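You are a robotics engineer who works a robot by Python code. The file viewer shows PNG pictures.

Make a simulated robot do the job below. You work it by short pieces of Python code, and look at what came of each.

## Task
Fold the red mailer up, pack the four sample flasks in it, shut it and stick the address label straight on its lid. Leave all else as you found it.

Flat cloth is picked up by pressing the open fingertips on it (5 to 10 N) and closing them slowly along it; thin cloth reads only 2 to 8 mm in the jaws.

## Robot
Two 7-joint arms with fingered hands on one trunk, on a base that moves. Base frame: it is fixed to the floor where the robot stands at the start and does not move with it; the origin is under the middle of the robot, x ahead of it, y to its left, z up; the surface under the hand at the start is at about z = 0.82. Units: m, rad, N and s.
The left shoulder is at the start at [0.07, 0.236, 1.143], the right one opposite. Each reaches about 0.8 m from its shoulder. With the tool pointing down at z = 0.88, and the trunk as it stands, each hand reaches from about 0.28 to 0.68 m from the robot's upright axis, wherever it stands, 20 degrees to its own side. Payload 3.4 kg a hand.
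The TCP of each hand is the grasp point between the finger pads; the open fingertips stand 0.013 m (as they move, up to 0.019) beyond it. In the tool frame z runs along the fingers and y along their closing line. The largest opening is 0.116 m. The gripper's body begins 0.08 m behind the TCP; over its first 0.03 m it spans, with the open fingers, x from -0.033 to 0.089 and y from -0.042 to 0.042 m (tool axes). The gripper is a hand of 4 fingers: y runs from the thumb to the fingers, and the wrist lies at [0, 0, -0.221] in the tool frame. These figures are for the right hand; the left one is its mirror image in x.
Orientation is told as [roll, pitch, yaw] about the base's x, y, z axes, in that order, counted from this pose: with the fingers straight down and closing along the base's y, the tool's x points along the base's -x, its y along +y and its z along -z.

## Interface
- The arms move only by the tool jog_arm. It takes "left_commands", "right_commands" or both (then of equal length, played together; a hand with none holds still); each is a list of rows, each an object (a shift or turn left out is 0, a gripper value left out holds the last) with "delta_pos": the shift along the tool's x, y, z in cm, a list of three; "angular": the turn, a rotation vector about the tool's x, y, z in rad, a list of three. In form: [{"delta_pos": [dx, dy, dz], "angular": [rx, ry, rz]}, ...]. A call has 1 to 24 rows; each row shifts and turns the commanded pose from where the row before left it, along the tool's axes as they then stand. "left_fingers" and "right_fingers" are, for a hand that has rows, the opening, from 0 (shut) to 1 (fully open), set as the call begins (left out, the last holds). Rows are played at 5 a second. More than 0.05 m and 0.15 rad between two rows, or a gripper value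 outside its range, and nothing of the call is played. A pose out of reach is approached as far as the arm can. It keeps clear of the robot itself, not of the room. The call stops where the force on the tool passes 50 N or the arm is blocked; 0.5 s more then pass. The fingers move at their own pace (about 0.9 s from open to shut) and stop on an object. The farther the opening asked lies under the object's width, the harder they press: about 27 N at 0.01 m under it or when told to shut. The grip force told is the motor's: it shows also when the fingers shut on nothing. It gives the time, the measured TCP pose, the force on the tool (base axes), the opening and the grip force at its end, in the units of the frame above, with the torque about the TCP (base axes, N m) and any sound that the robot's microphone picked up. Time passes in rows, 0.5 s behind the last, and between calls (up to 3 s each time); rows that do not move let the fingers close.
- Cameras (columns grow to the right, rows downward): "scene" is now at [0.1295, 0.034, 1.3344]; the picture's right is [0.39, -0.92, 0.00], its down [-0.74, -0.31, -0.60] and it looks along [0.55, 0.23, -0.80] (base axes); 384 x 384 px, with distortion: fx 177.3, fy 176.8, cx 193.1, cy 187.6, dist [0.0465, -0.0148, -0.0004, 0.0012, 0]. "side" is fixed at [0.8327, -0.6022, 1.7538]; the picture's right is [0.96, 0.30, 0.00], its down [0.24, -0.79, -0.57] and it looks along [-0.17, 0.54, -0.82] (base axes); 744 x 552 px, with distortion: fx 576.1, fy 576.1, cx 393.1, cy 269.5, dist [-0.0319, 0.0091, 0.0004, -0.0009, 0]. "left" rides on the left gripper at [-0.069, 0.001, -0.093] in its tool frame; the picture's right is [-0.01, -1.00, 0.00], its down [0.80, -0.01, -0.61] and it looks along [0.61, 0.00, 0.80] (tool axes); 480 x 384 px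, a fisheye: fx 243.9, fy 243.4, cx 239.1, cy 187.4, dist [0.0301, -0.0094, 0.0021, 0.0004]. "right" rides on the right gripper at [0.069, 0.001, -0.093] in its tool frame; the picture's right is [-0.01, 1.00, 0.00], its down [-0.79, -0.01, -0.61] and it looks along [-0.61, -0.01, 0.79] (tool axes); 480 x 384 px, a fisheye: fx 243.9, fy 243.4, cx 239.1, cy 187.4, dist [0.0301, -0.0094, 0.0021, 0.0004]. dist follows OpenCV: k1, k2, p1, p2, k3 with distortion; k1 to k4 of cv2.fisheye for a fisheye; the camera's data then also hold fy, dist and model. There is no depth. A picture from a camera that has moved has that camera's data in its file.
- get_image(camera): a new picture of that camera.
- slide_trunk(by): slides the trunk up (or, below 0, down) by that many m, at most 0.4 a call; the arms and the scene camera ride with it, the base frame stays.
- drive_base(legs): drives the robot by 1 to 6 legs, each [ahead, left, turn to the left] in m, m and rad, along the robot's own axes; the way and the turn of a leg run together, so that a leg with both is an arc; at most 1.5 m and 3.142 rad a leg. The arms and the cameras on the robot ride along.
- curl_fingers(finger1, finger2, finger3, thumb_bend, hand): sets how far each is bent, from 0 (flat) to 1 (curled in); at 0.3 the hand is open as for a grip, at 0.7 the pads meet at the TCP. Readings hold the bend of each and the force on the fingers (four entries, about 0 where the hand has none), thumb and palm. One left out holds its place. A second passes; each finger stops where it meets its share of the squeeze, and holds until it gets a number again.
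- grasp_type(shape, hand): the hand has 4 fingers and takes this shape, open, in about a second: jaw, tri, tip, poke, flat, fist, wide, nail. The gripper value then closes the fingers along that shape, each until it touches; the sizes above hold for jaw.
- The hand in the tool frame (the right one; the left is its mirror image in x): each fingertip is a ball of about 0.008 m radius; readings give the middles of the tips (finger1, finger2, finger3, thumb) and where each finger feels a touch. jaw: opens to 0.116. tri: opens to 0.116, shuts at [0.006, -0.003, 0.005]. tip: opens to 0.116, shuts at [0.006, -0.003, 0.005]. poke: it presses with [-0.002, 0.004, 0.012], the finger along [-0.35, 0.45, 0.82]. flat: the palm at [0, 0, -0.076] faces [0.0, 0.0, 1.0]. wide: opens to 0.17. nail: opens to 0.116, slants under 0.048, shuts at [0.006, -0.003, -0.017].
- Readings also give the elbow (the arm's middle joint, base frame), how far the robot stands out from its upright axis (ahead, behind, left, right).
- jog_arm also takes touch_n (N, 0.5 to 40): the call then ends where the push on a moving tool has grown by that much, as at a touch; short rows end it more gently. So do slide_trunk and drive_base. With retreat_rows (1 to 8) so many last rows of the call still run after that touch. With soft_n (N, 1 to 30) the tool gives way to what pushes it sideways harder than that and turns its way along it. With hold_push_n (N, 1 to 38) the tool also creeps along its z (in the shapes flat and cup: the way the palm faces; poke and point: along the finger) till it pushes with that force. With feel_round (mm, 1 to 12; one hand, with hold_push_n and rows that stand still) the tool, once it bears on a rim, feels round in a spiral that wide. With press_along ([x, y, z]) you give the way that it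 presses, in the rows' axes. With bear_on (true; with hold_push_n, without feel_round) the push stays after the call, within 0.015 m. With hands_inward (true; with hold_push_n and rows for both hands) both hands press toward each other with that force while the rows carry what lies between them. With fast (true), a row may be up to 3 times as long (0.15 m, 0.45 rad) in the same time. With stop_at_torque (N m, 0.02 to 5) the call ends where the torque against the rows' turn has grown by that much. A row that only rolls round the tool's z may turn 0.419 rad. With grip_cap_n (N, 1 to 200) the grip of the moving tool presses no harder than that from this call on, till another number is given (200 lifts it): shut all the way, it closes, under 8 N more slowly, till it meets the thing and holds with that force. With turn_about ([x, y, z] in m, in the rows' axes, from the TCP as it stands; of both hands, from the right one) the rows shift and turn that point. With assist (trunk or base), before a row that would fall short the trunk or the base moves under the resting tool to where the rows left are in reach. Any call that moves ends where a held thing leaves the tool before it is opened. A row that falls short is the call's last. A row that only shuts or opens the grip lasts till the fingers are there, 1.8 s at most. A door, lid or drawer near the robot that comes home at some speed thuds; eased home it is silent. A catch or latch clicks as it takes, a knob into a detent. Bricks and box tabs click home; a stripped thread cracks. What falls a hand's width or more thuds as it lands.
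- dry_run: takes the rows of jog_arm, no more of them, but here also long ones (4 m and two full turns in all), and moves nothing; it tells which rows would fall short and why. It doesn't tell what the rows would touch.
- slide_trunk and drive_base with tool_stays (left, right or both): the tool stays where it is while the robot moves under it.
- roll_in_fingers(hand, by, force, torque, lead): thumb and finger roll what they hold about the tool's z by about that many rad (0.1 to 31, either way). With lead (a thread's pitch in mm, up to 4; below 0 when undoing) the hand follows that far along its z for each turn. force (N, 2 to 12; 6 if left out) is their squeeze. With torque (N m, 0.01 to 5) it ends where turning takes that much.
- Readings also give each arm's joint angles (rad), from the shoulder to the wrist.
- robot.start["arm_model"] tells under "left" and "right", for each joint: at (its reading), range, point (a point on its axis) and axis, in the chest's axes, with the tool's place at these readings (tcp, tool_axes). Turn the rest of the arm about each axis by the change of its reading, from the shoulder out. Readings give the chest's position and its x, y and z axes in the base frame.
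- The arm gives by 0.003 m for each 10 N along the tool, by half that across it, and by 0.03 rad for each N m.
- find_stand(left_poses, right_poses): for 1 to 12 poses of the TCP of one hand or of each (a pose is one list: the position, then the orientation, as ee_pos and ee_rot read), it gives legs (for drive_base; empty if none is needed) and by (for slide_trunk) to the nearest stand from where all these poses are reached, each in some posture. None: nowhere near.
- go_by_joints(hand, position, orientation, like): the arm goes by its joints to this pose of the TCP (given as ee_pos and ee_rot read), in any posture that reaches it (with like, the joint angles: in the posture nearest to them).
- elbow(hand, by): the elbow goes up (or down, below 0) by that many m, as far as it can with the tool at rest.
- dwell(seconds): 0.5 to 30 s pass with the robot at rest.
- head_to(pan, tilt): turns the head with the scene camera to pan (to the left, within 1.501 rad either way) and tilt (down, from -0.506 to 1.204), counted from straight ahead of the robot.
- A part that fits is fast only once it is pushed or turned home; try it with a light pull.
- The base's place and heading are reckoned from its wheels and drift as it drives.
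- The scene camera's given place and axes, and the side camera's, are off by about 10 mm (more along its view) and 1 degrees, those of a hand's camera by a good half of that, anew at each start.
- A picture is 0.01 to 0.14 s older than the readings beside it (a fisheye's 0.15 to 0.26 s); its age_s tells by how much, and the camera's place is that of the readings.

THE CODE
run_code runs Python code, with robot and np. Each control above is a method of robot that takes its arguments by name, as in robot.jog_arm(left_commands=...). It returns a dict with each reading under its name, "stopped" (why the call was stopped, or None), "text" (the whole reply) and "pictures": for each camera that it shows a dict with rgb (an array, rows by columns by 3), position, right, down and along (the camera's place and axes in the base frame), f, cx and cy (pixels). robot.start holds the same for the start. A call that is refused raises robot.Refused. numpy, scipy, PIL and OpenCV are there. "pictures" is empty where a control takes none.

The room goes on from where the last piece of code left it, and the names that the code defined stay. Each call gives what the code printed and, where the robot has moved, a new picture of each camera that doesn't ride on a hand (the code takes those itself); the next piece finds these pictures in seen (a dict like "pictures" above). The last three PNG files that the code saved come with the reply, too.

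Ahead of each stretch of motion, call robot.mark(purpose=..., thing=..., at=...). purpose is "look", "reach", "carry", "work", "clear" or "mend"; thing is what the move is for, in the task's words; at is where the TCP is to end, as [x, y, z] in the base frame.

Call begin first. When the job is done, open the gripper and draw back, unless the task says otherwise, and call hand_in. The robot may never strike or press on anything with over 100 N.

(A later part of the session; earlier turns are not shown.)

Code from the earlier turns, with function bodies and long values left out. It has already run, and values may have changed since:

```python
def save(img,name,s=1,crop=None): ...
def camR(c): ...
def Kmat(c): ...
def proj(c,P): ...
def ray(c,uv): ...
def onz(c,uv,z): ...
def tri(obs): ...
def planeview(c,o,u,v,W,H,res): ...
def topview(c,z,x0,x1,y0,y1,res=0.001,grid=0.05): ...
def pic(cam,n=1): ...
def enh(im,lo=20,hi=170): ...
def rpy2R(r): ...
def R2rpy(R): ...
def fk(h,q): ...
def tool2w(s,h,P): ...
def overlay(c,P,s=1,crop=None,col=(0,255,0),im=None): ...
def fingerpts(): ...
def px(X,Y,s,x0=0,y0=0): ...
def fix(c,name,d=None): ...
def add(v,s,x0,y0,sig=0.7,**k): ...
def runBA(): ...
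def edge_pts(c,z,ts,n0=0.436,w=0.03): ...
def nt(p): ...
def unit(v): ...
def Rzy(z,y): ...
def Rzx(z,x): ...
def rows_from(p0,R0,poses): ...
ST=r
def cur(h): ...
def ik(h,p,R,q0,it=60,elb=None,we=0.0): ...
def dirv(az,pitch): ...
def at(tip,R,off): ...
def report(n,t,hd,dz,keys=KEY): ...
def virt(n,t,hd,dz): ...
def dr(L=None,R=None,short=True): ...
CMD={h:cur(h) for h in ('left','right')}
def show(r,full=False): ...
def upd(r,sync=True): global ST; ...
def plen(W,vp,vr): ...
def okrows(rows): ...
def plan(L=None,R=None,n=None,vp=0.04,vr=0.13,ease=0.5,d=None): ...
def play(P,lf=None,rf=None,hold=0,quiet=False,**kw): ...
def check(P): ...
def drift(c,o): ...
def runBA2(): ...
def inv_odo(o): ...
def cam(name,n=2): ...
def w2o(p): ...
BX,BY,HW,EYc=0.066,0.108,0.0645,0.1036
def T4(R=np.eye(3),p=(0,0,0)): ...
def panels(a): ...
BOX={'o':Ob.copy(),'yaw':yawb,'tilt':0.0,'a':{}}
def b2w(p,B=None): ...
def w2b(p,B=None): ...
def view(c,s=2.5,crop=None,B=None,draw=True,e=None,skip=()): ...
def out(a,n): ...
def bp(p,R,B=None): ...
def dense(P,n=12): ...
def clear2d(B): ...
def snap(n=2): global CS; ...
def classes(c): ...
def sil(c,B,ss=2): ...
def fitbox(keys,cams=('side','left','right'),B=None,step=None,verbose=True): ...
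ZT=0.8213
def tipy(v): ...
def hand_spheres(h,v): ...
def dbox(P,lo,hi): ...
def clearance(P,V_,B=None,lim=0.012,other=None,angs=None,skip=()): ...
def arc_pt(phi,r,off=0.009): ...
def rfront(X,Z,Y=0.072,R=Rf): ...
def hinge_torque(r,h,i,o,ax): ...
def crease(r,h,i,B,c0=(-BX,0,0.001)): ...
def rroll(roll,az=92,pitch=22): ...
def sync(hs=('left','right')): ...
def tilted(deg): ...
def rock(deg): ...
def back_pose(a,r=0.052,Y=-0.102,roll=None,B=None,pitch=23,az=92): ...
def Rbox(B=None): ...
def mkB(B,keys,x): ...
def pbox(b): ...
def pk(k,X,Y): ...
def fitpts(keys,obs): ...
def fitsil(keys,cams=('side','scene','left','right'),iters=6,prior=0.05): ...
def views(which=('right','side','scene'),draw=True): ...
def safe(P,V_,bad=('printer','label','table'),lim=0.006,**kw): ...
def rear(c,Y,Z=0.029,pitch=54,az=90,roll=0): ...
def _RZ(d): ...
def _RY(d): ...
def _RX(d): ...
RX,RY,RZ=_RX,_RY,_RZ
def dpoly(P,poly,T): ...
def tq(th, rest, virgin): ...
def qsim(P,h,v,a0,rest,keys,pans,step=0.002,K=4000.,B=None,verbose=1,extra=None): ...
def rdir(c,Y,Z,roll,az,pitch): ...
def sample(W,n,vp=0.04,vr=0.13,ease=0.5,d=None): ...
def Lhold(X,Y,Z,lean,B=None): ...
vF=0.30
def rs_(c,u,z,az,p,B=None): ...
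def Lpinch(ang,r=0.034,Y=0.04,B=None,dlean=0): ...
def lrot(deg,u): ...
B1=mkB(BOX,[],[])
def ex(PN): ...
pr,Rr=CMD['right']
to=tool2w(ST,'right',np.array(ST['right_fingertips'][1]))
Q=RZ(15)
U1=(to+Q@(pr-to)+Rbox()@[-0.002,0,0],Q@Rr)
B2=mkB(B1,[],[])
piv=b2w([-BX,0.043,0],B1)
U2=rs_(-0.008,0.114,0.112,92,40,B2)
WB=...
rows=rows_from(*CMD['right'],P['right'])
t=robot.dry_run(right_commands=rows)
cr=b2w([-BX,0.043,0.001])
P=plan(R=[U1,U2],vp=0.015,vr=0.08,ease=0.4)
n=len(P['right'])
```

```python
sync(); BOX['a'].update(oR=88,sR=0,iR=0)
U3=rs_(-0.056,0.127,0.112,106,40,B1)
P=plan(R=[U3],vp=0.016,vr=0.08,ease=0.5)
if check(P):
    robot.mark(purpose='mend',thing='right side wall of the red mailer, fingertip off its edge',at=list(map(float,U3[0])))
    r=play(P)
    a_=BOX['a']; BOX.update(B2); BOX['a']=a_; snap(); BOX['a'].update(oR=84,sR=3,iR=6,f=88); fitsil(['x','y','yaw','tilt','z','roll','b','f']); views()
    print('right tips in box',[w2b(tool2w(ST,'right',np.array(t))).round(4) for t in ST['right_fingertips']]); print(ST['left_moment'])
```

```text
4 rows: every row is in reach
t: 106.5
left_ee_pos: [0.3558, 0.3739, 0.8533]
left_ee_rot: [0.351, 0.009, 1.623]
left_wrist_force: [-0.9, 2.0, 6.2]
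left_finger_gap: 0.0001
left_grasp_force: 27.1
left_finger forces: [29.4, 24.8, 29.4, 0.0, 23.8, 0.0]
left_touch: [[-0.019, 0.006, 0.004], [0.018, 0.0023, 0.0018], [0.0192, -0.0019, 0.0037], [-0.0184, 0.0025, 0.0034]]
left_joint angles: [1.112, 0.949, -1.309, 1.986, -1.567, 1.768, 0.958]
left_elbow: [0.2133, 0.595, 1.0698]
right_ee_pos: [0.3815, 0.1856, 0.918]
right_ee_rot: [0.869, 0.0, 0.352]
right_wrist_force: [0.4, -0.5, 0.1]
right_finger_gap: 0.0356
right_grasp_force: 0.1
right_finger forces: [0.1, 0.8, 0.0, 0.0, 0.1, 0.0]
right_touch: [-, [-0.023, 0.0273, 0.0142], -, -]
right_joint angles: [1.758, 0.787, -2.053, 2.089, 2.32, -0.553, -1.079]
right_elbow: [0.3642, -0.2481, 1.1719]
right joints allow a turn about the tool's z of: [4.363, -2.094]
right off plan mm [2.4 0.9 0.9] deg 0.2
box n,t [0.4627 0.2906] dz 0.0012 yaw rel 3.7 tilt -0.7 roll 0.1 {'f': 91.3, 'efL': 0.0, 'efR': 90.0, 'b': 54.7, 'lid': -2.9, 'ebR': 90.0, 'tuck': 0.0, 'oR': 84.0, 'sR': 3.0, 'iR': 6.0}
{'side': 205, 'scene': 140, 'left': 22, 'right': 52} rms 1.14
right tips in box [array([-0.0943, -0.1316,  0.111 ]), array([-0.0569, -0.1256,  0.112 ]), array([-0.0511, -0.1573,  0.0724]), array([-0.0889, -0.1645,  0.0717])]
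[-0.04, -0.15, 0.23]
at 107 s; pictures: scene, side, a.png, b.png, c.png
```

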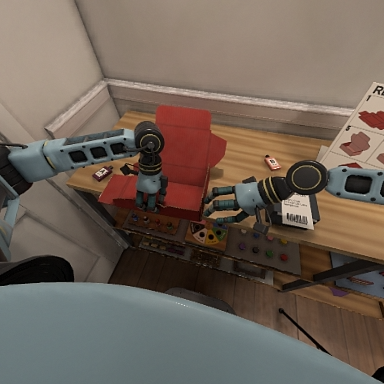

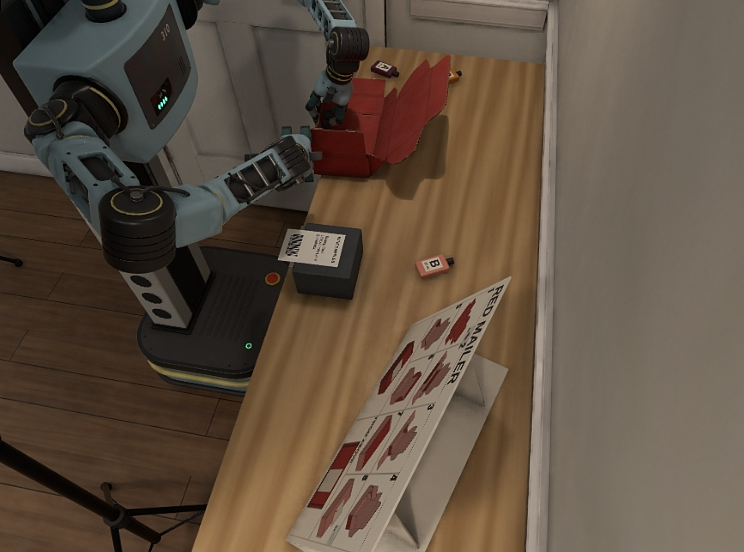

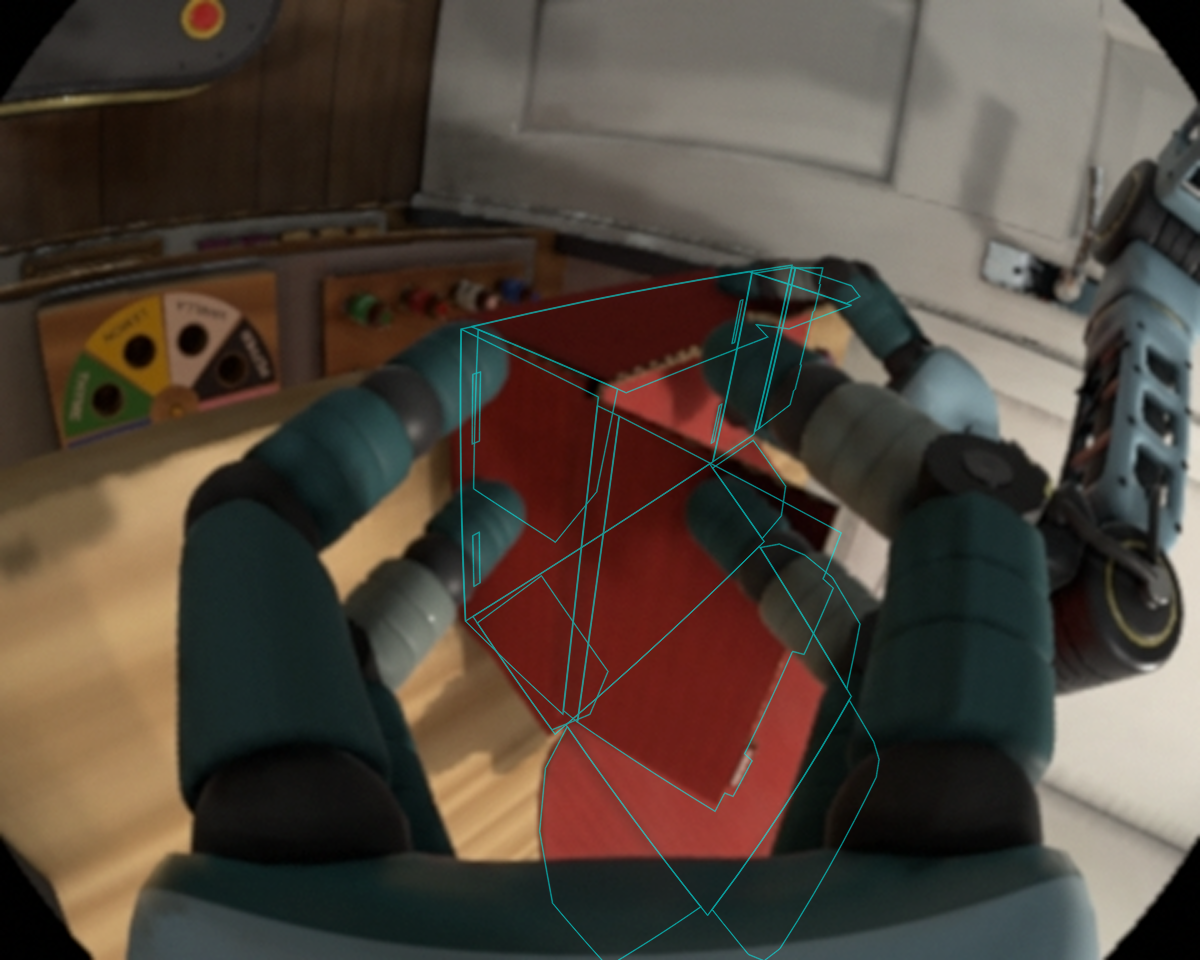

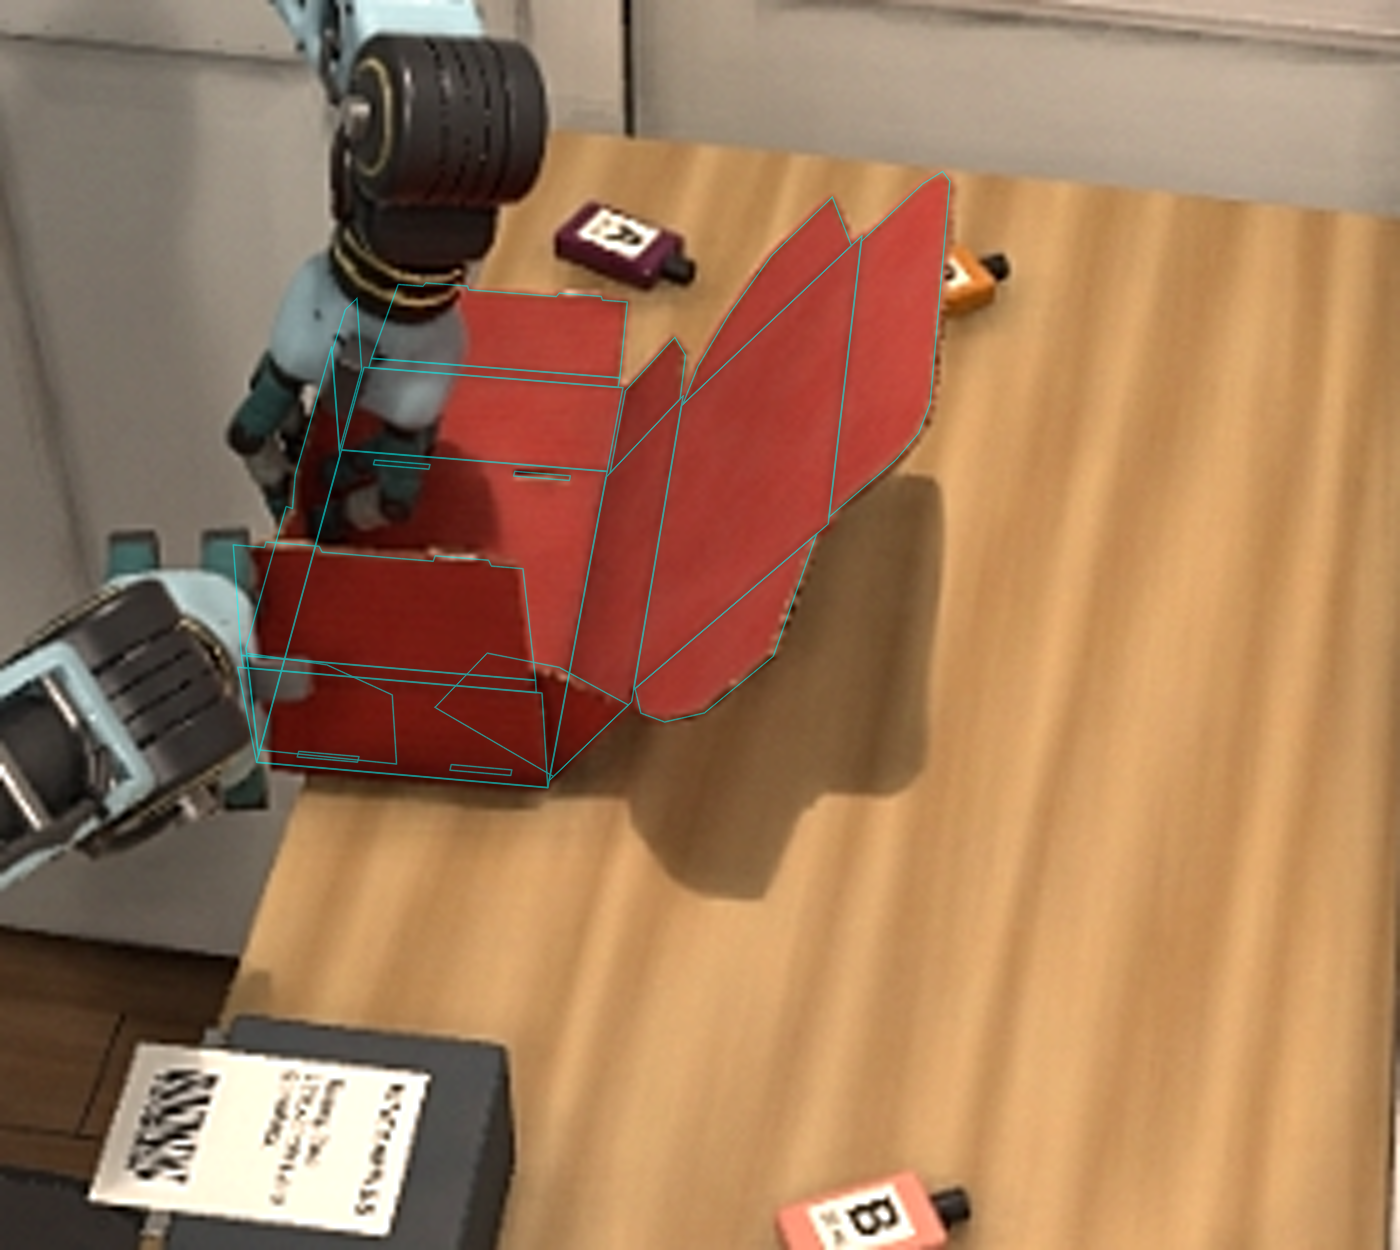

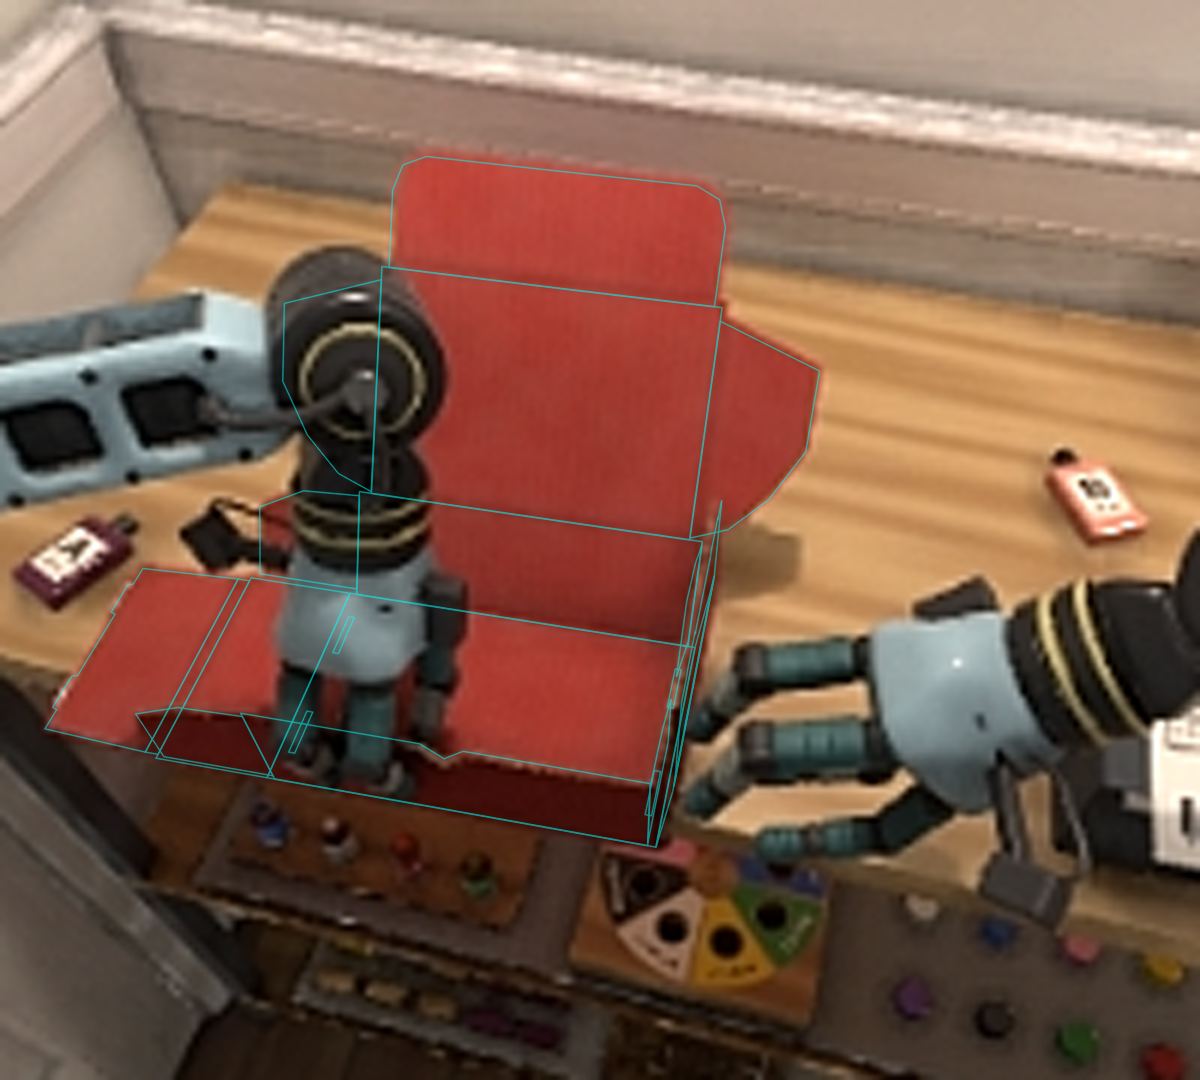

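```python
sync()
B3=mkB(BOX,[],[]); B3['tilt']=0; B3['roll']=0; B3['o']=np.r_[BOX['o'][:2],ZT+0.0005]
U4=[rs_(-0.050,0.129,0.112,105,41,B3),rs_(-0.010,0.122,0.113,98,43,B3)]
P=plan(R=U4,vp=0.018,vr=0.08,ease=0.4)
if check(P):
    robot.mark(purpose='work',thing='inner right side wall of the red mailer',at=list(map(float,U4[-1][0])))
    r=play(P)
    snap(); BOX['a'].update(oR=86,sR=3,iR=6); fitsil(['x','y','yaw','tilt','z','roll','b','f']); views()
    print('right tips in box',[w2b(tool2w(ST,'right',np.array(t))).round(4) for t in ST['right_fingertips']]); print(ST['left_moment'])
```

```text
4 rows: every row is in reach
t: 108.0
left_ee_pos: [0.356, 0.3738, 0.8536]
left_ee_rot: [0.351, 0.009, 1.623]
left_wrist_force: [-0.8, 1.2, 6.1]
left_finger_gap: 0.0001
left_grasp_force: 26.8
left_finger forces: [29.8, 24.1, 29.7, 0.0, 23.4, 0.0]
left_touch: [[-0.0191, 0.0058, 0.0039], [0.0182, 0.002, 0.0023], [0.0187, -0.0028, 0.0033], [-0.0182, 0.0031, 0.0045]]
left_joint angles: [1.11, 0.949, -1.311, 1.984, -1.569, 1.766, 0.958]
left_elbow: [0.2158, 0.5942, 1.0734]
right_ee_pos: [0.4435, 0.2031, 0.9187]
right_ee_rot: [0.82, 0.003, 0.326]
right_wrist_force: [-0.7, -0.4, -0.1]
right_finger_gap: 0.0356
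right_grasp_force: 0.0
right_finger forces: [0.0, 0.8, 0.0, 0.1, 0.1, 0.0]
right_touch: [-, [-0.0227, 0.0276, 0.0142], -, -]
right_joint angles: [1.726, 0.66, -1.988, 1.834, 2.381, -0.668, -1.114]
right_elbow: [0.3781, -0.2169, 1.1708]
right joints allow a turn about the tool's z of: [4.363, -2.094]
right off plan mm [-0.1  0.5 -0.9] deg 0.2
box n,t [0.4625 0.2897] dz 0.0022 yaw rel 3.4 tilt -1.3 roll 0.1 {'f': 95.3, 'efL': 0.0, 'efR': 90.0, 'b': 54.7, 'lid': -2.9, 'ebR': 90.0, 'tuck': 0.0, 'oR': 86.0, 'sR': 3.0, 'iR': 6.0}
{'side': 218, 'scene': 188, 'left': 19, 'right': 100} rms 1.24
right tips in box [array([-0.0302, -0.1234,  0.1107]), array([ 0.0076, -0.1174,  0.1118]), array([ 0.0131, -0.1522,  0.0737]), array([-0.0249, -0.1585,  0.0727])]
[-0.02, -0.11, 0.28]
at 108 s; pictures: scene, side, a.png, b.png, c.png
```

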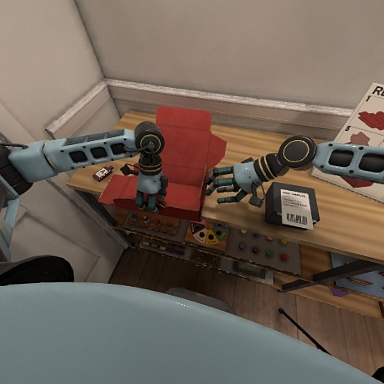

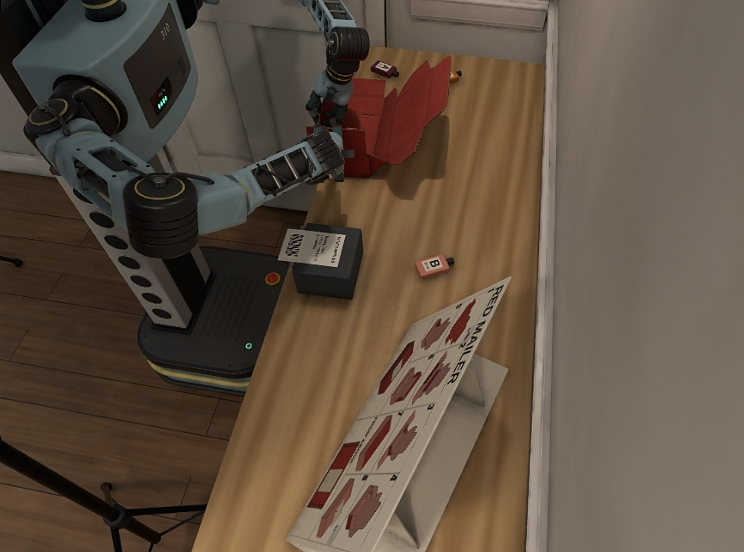

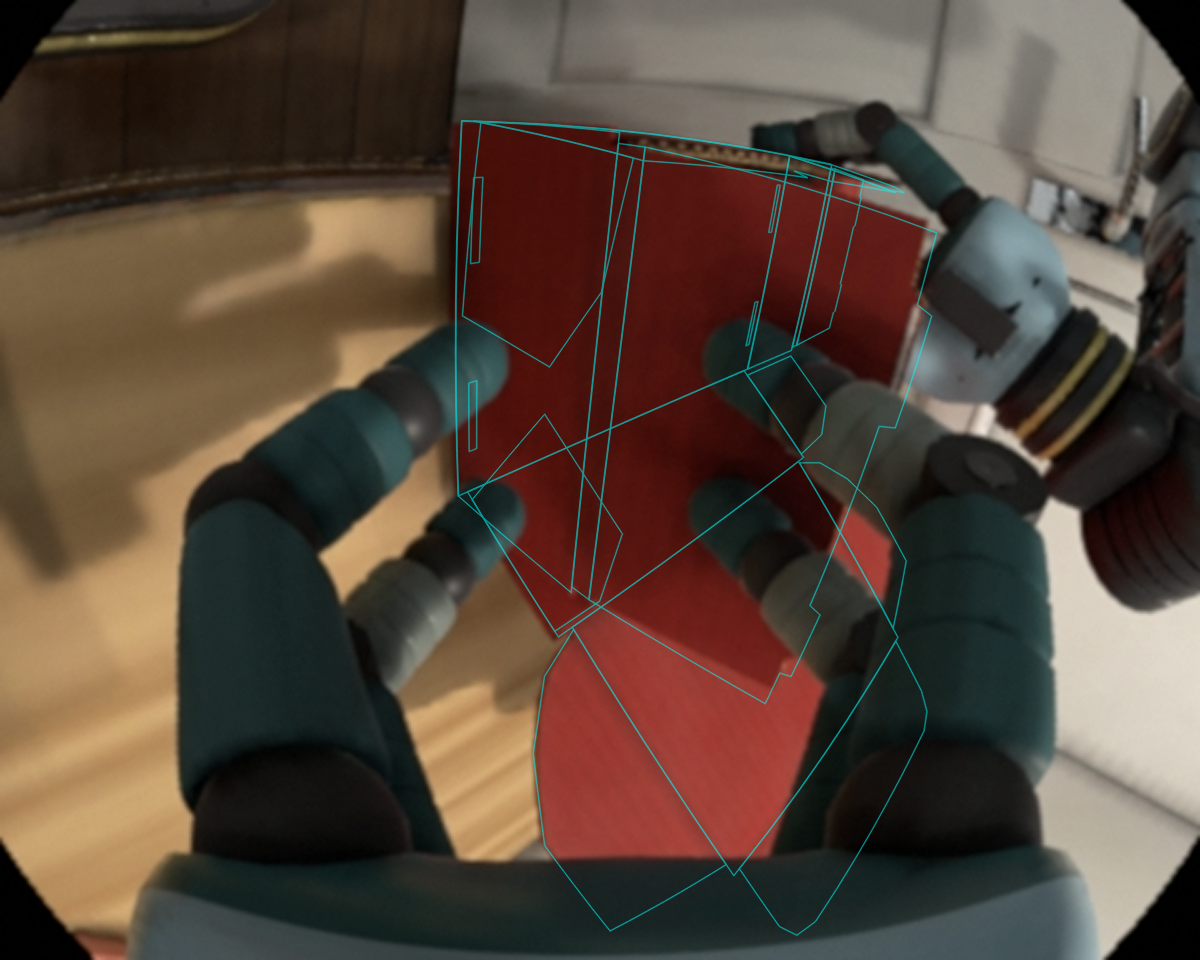

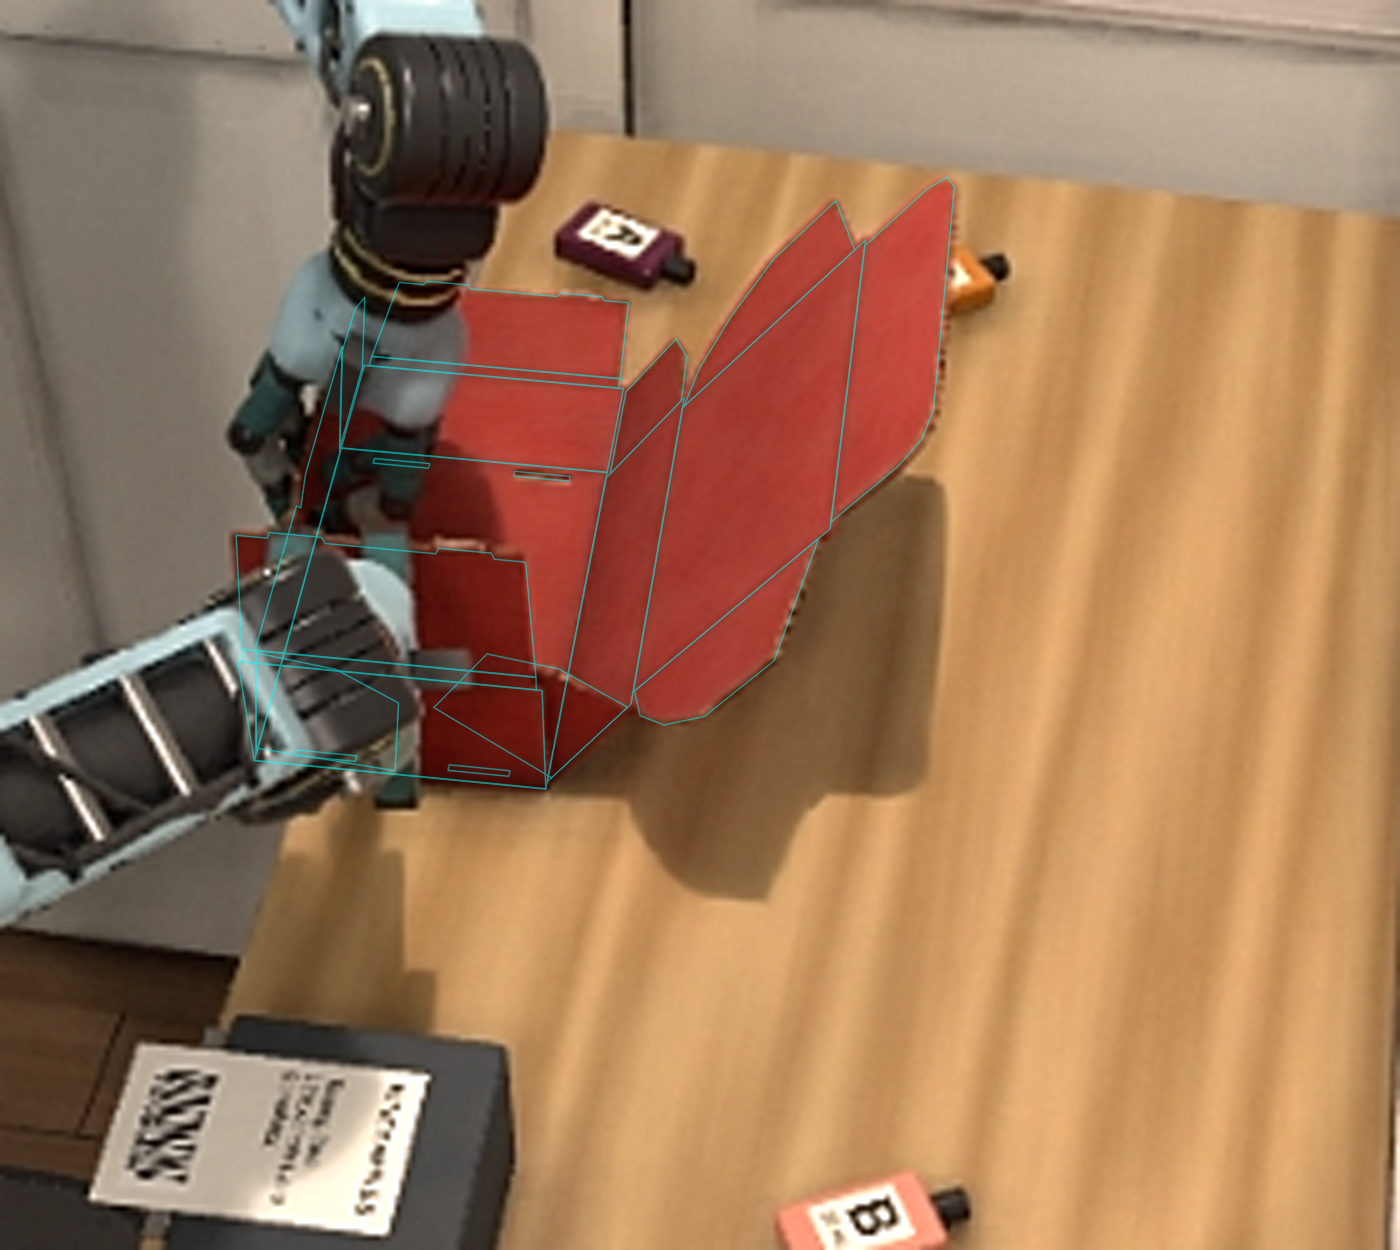

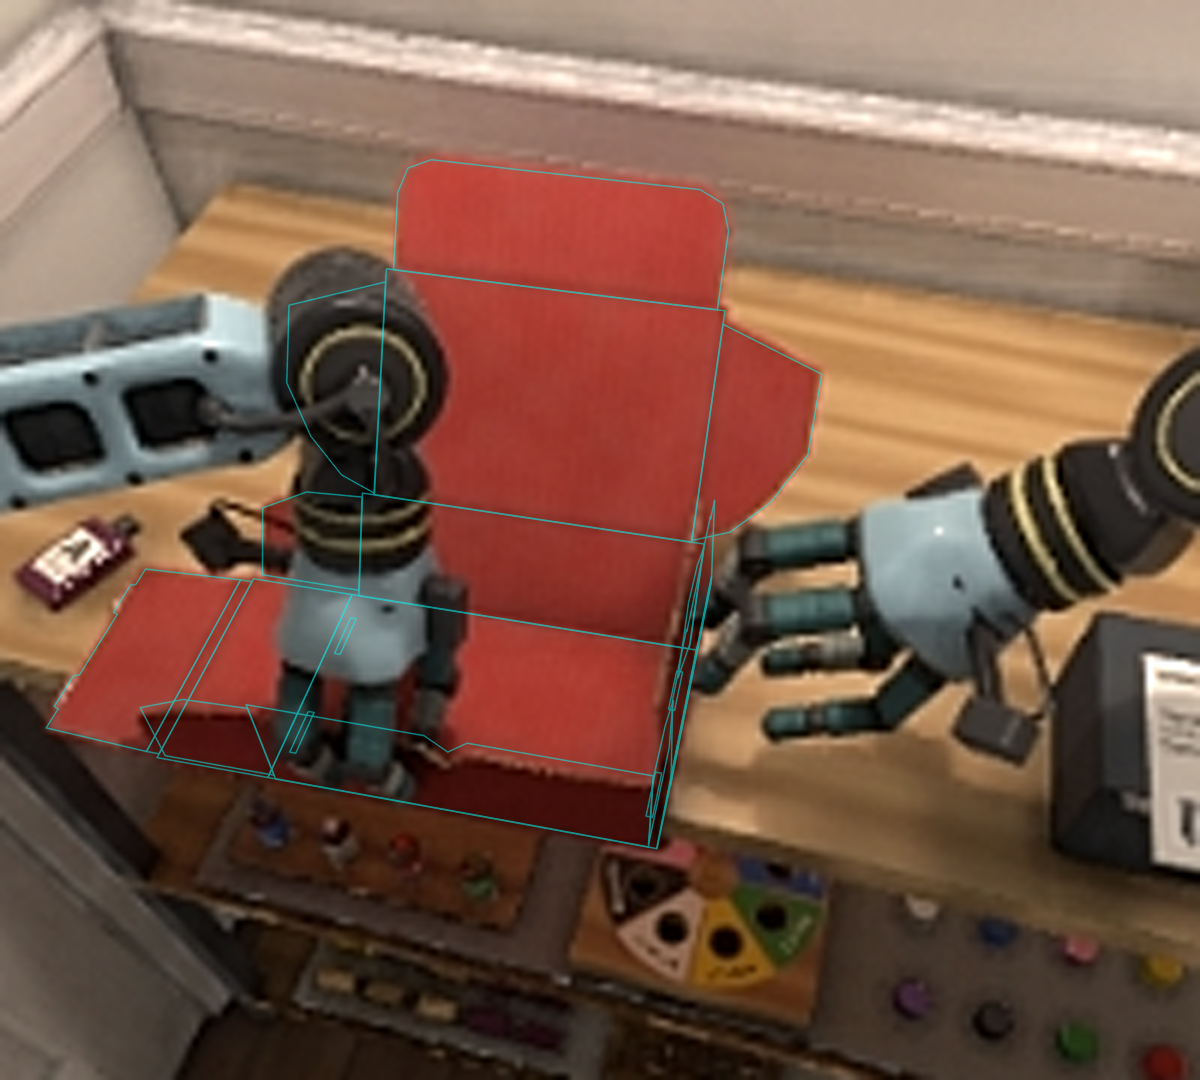

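```python
sync()
B3=mkB(BOX,[],[]); B3['tilt']=0; B3['roll']=0; B3['o']=np.r_[BOX['o'][:2],ZT+0.001]
WB=[rs_(-0.008,0.091,0.111,93,50,B3),rs_(-0.007,0.071,0.098,91,61,B3),rs_(-0.007,0.066,0.074,91,71,B3)]
P=plan(R=WB,vp=0.014,vr=0.08,ease=0.4)
ok=safe(P,{'left':0,'right':vF},B=B3,show=0.012,lim=0.005,skip=('base','oR','sR','iR','efR','ebR')) and check(P)
if ok:
    robot.mark(purpose='work',thing='inner right side wall of the red mailer',at=list(map(float,WB[-1][0])))
    r=play(P)
    snap(); BOX['a'].update(oR=92,sR=45,iR=90); fitsil(['x','y','yaw','tilt','z','roll','b']); views()
    print('right tips in box',[w2b(tool2w(ST,'right',np.array(t))).round(4) for t in ST['right_fingertips']]); print(ST['left_moment'])
```

```text
{'hands': (0.0295, 6, 'lug', 'f+cmid')}
7 rows: every row is in reach
t: 110.0
left_ee_pos: [0.3557, 0.3739, 0.8537]
left_ee_rot: [0.352, 0.008, 1.625]
left_wrist_force: [2.2, 3.9, 5.4]
left_finger_gap: 0.0001
left_grasp_force: 27.2
left_finger forces: [30.8, 22.4, 30.7, 0.0, 25.4, 0.0]
left_touch: [[-0.0193, 0.0063, 0.0032], [0.0181, 0.0018, 0.0025], [0.0195, -0.0031, 0.0047], [-0.0176, 0.0015, 0.006]]
left_joint angles: [1.115, 0.949, -1.307, 1.983, -1.566, 1.772, 0.956]
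left_elbow: [0.2153, 0.5924, 1.0693]
right_ee_pos: [0.4353, 0.2498, 0.9029]
right_ee_rot: [0.348, -0.004, 0.192]
right_wrist_force: [-1.3, -8.6, 23.5]
right_finger_gap: 0.0365
right_grasp_force: 5.5
right_finger forces: [11.5, 8.7, 5.5, 0.0, 4.5, 0.0]
right_touch: [[0.0183, 0.0294, 0.0124], [-0.0178, 0.0298, 0.013], [-0.019, -0.0201, 0.008], [0.0189, -0.0203, 0.0078]]
right_joint angles: [2.086, 0.117, -2.215, 1.726, 2.271, -0.675, -0.489]
right_elbow: [0.3786, -0.0788, 1.2622]
right joints allow a turn about the tool's z of: [3.84, -2.618]
right off plan mm [ 1.1 -2.2 10.1] deg 1.0
box n,t [0.4622 0.2885] dz 0.0027 yaw rel 3.4 tilt -1.2 roll 0.2 {'f': 95.3, 'efL': 0.0, 'efR': 90.0, 'b': 58.0, 'lid': -2.9, 'ebR': 90.0, 'tuck': 0.0, 'oR': 92.0, 'sR': 45.0, 'iR': 90.0}
{'side': 207, 'scene': 120, 'left': 19, 'right': 82} rms 1.18
right tips in box [array([-0.0272, -0.0657,  0.0847]), array([ 0.0116, -0.0656,  0.0849]), array([ 0.0122, -0.1145,  0.0676]), array([-0.0256, -0.1148,  0.0665])]
[-0.06, -0.15, 0.3]
at 110 s; pictures: scene, side, a.png, b.png, c.png
```

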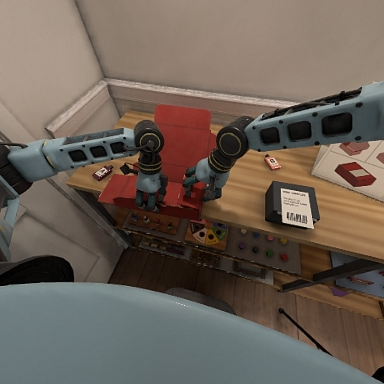

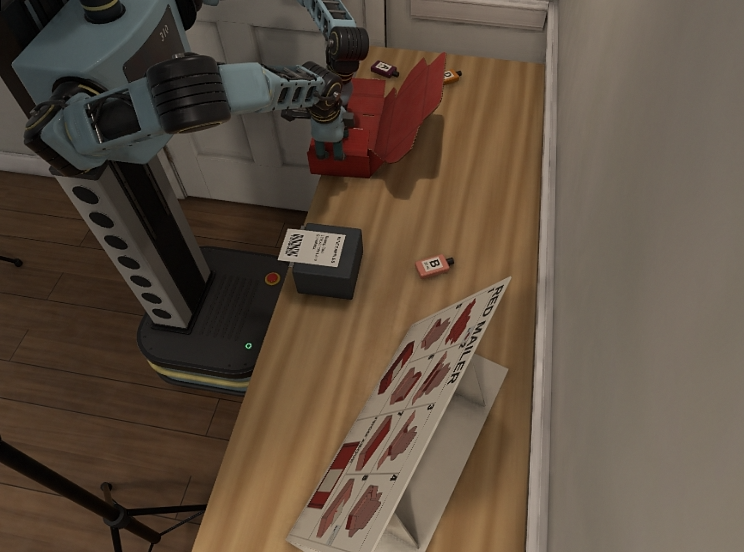

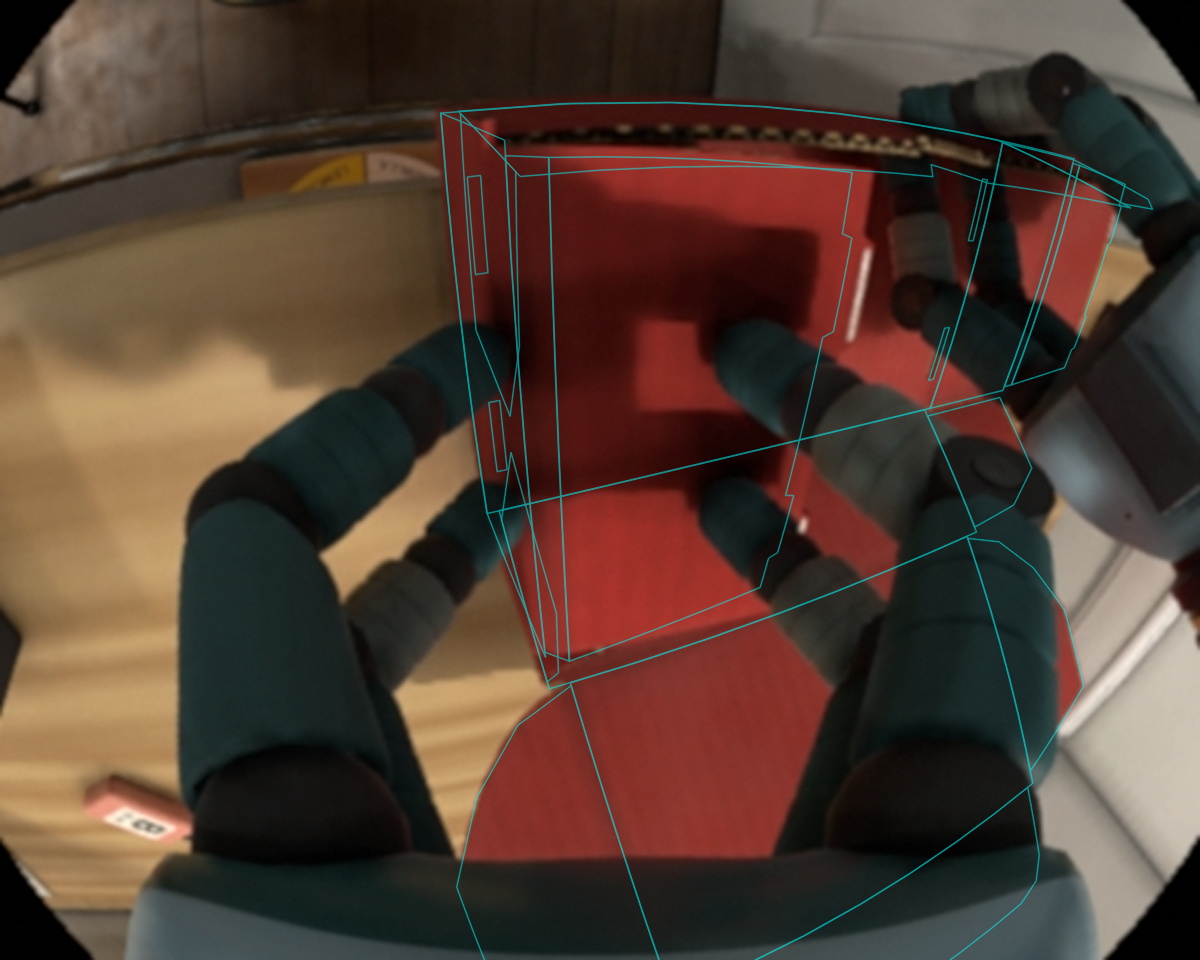

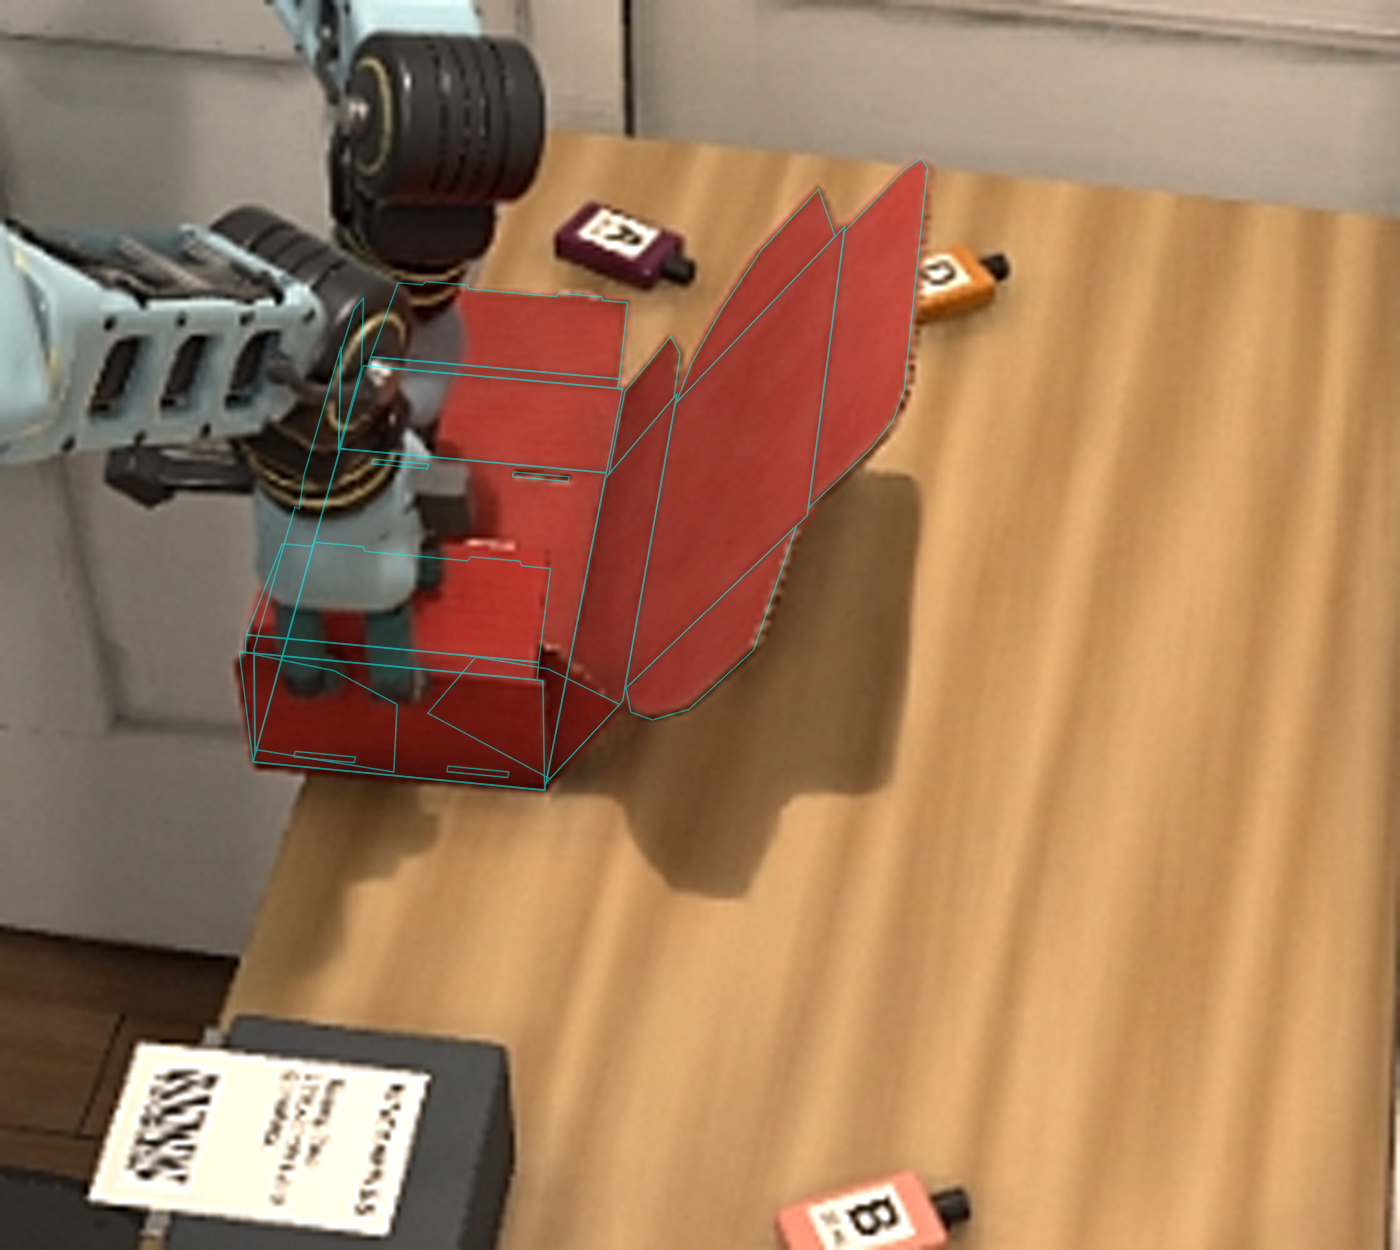

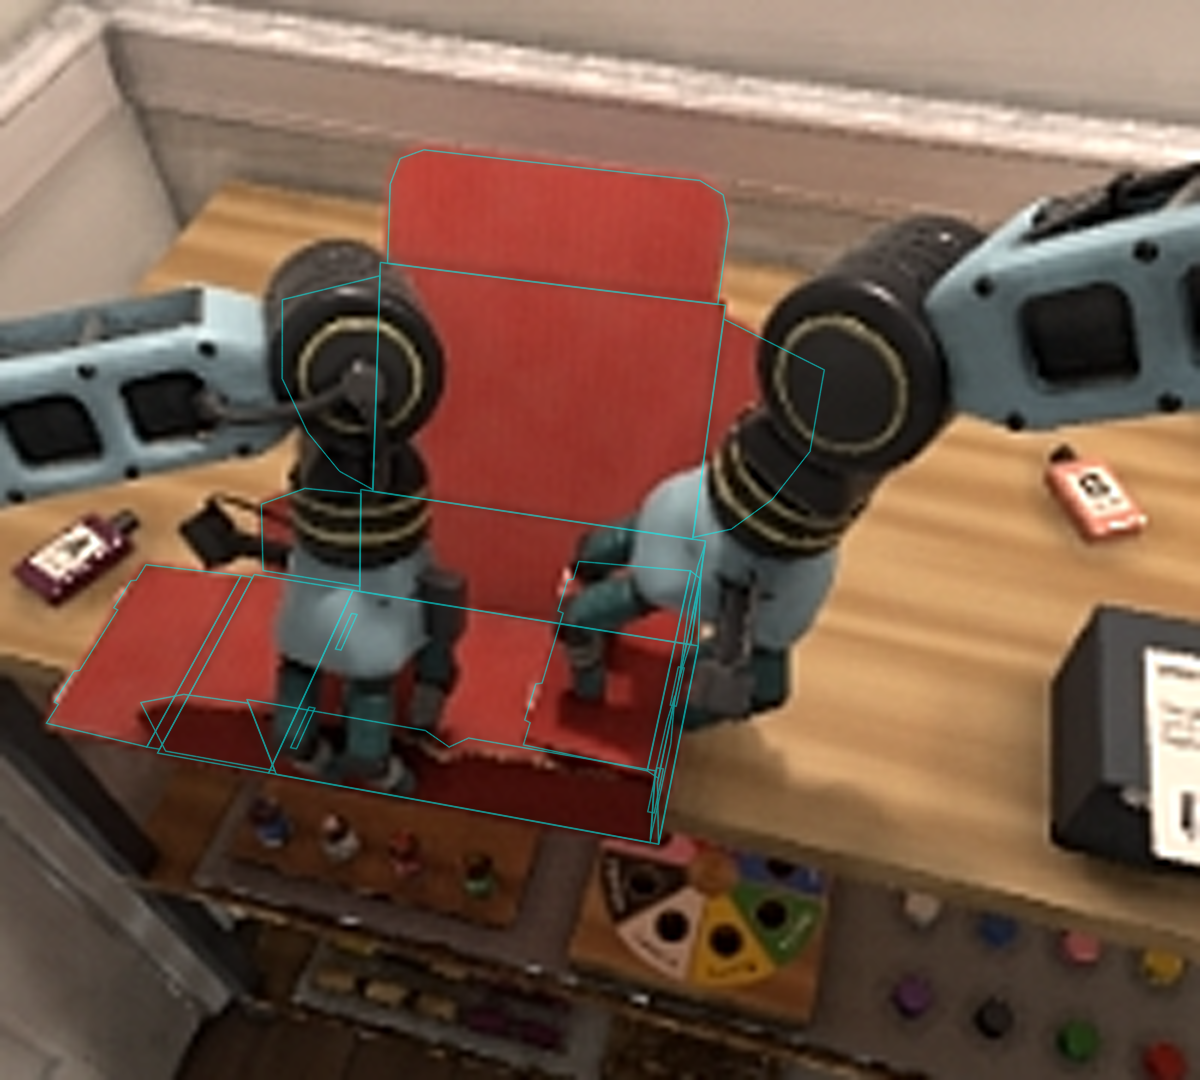

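```python
snap(4)
out(view(CS['side'],10,(330,120,410,190),e=(0,120),draw=False),'a.png')
out(view(CS['side'],3,(130,0,430,230),e=(0,200),draw=False),'b.png')
out(view(CS['scene'],5,(0,40,200,300),e=(0,200),draw=False),'c.png')
print(nt(np.array(ST['left_elbow'])),nt(np.array(ST['right_elbow'])))
```

```text
[0.2851 0.5621] [ 0.3663 -0.1238]
at 110 s; pictures: a.png, b.png, c.png
```

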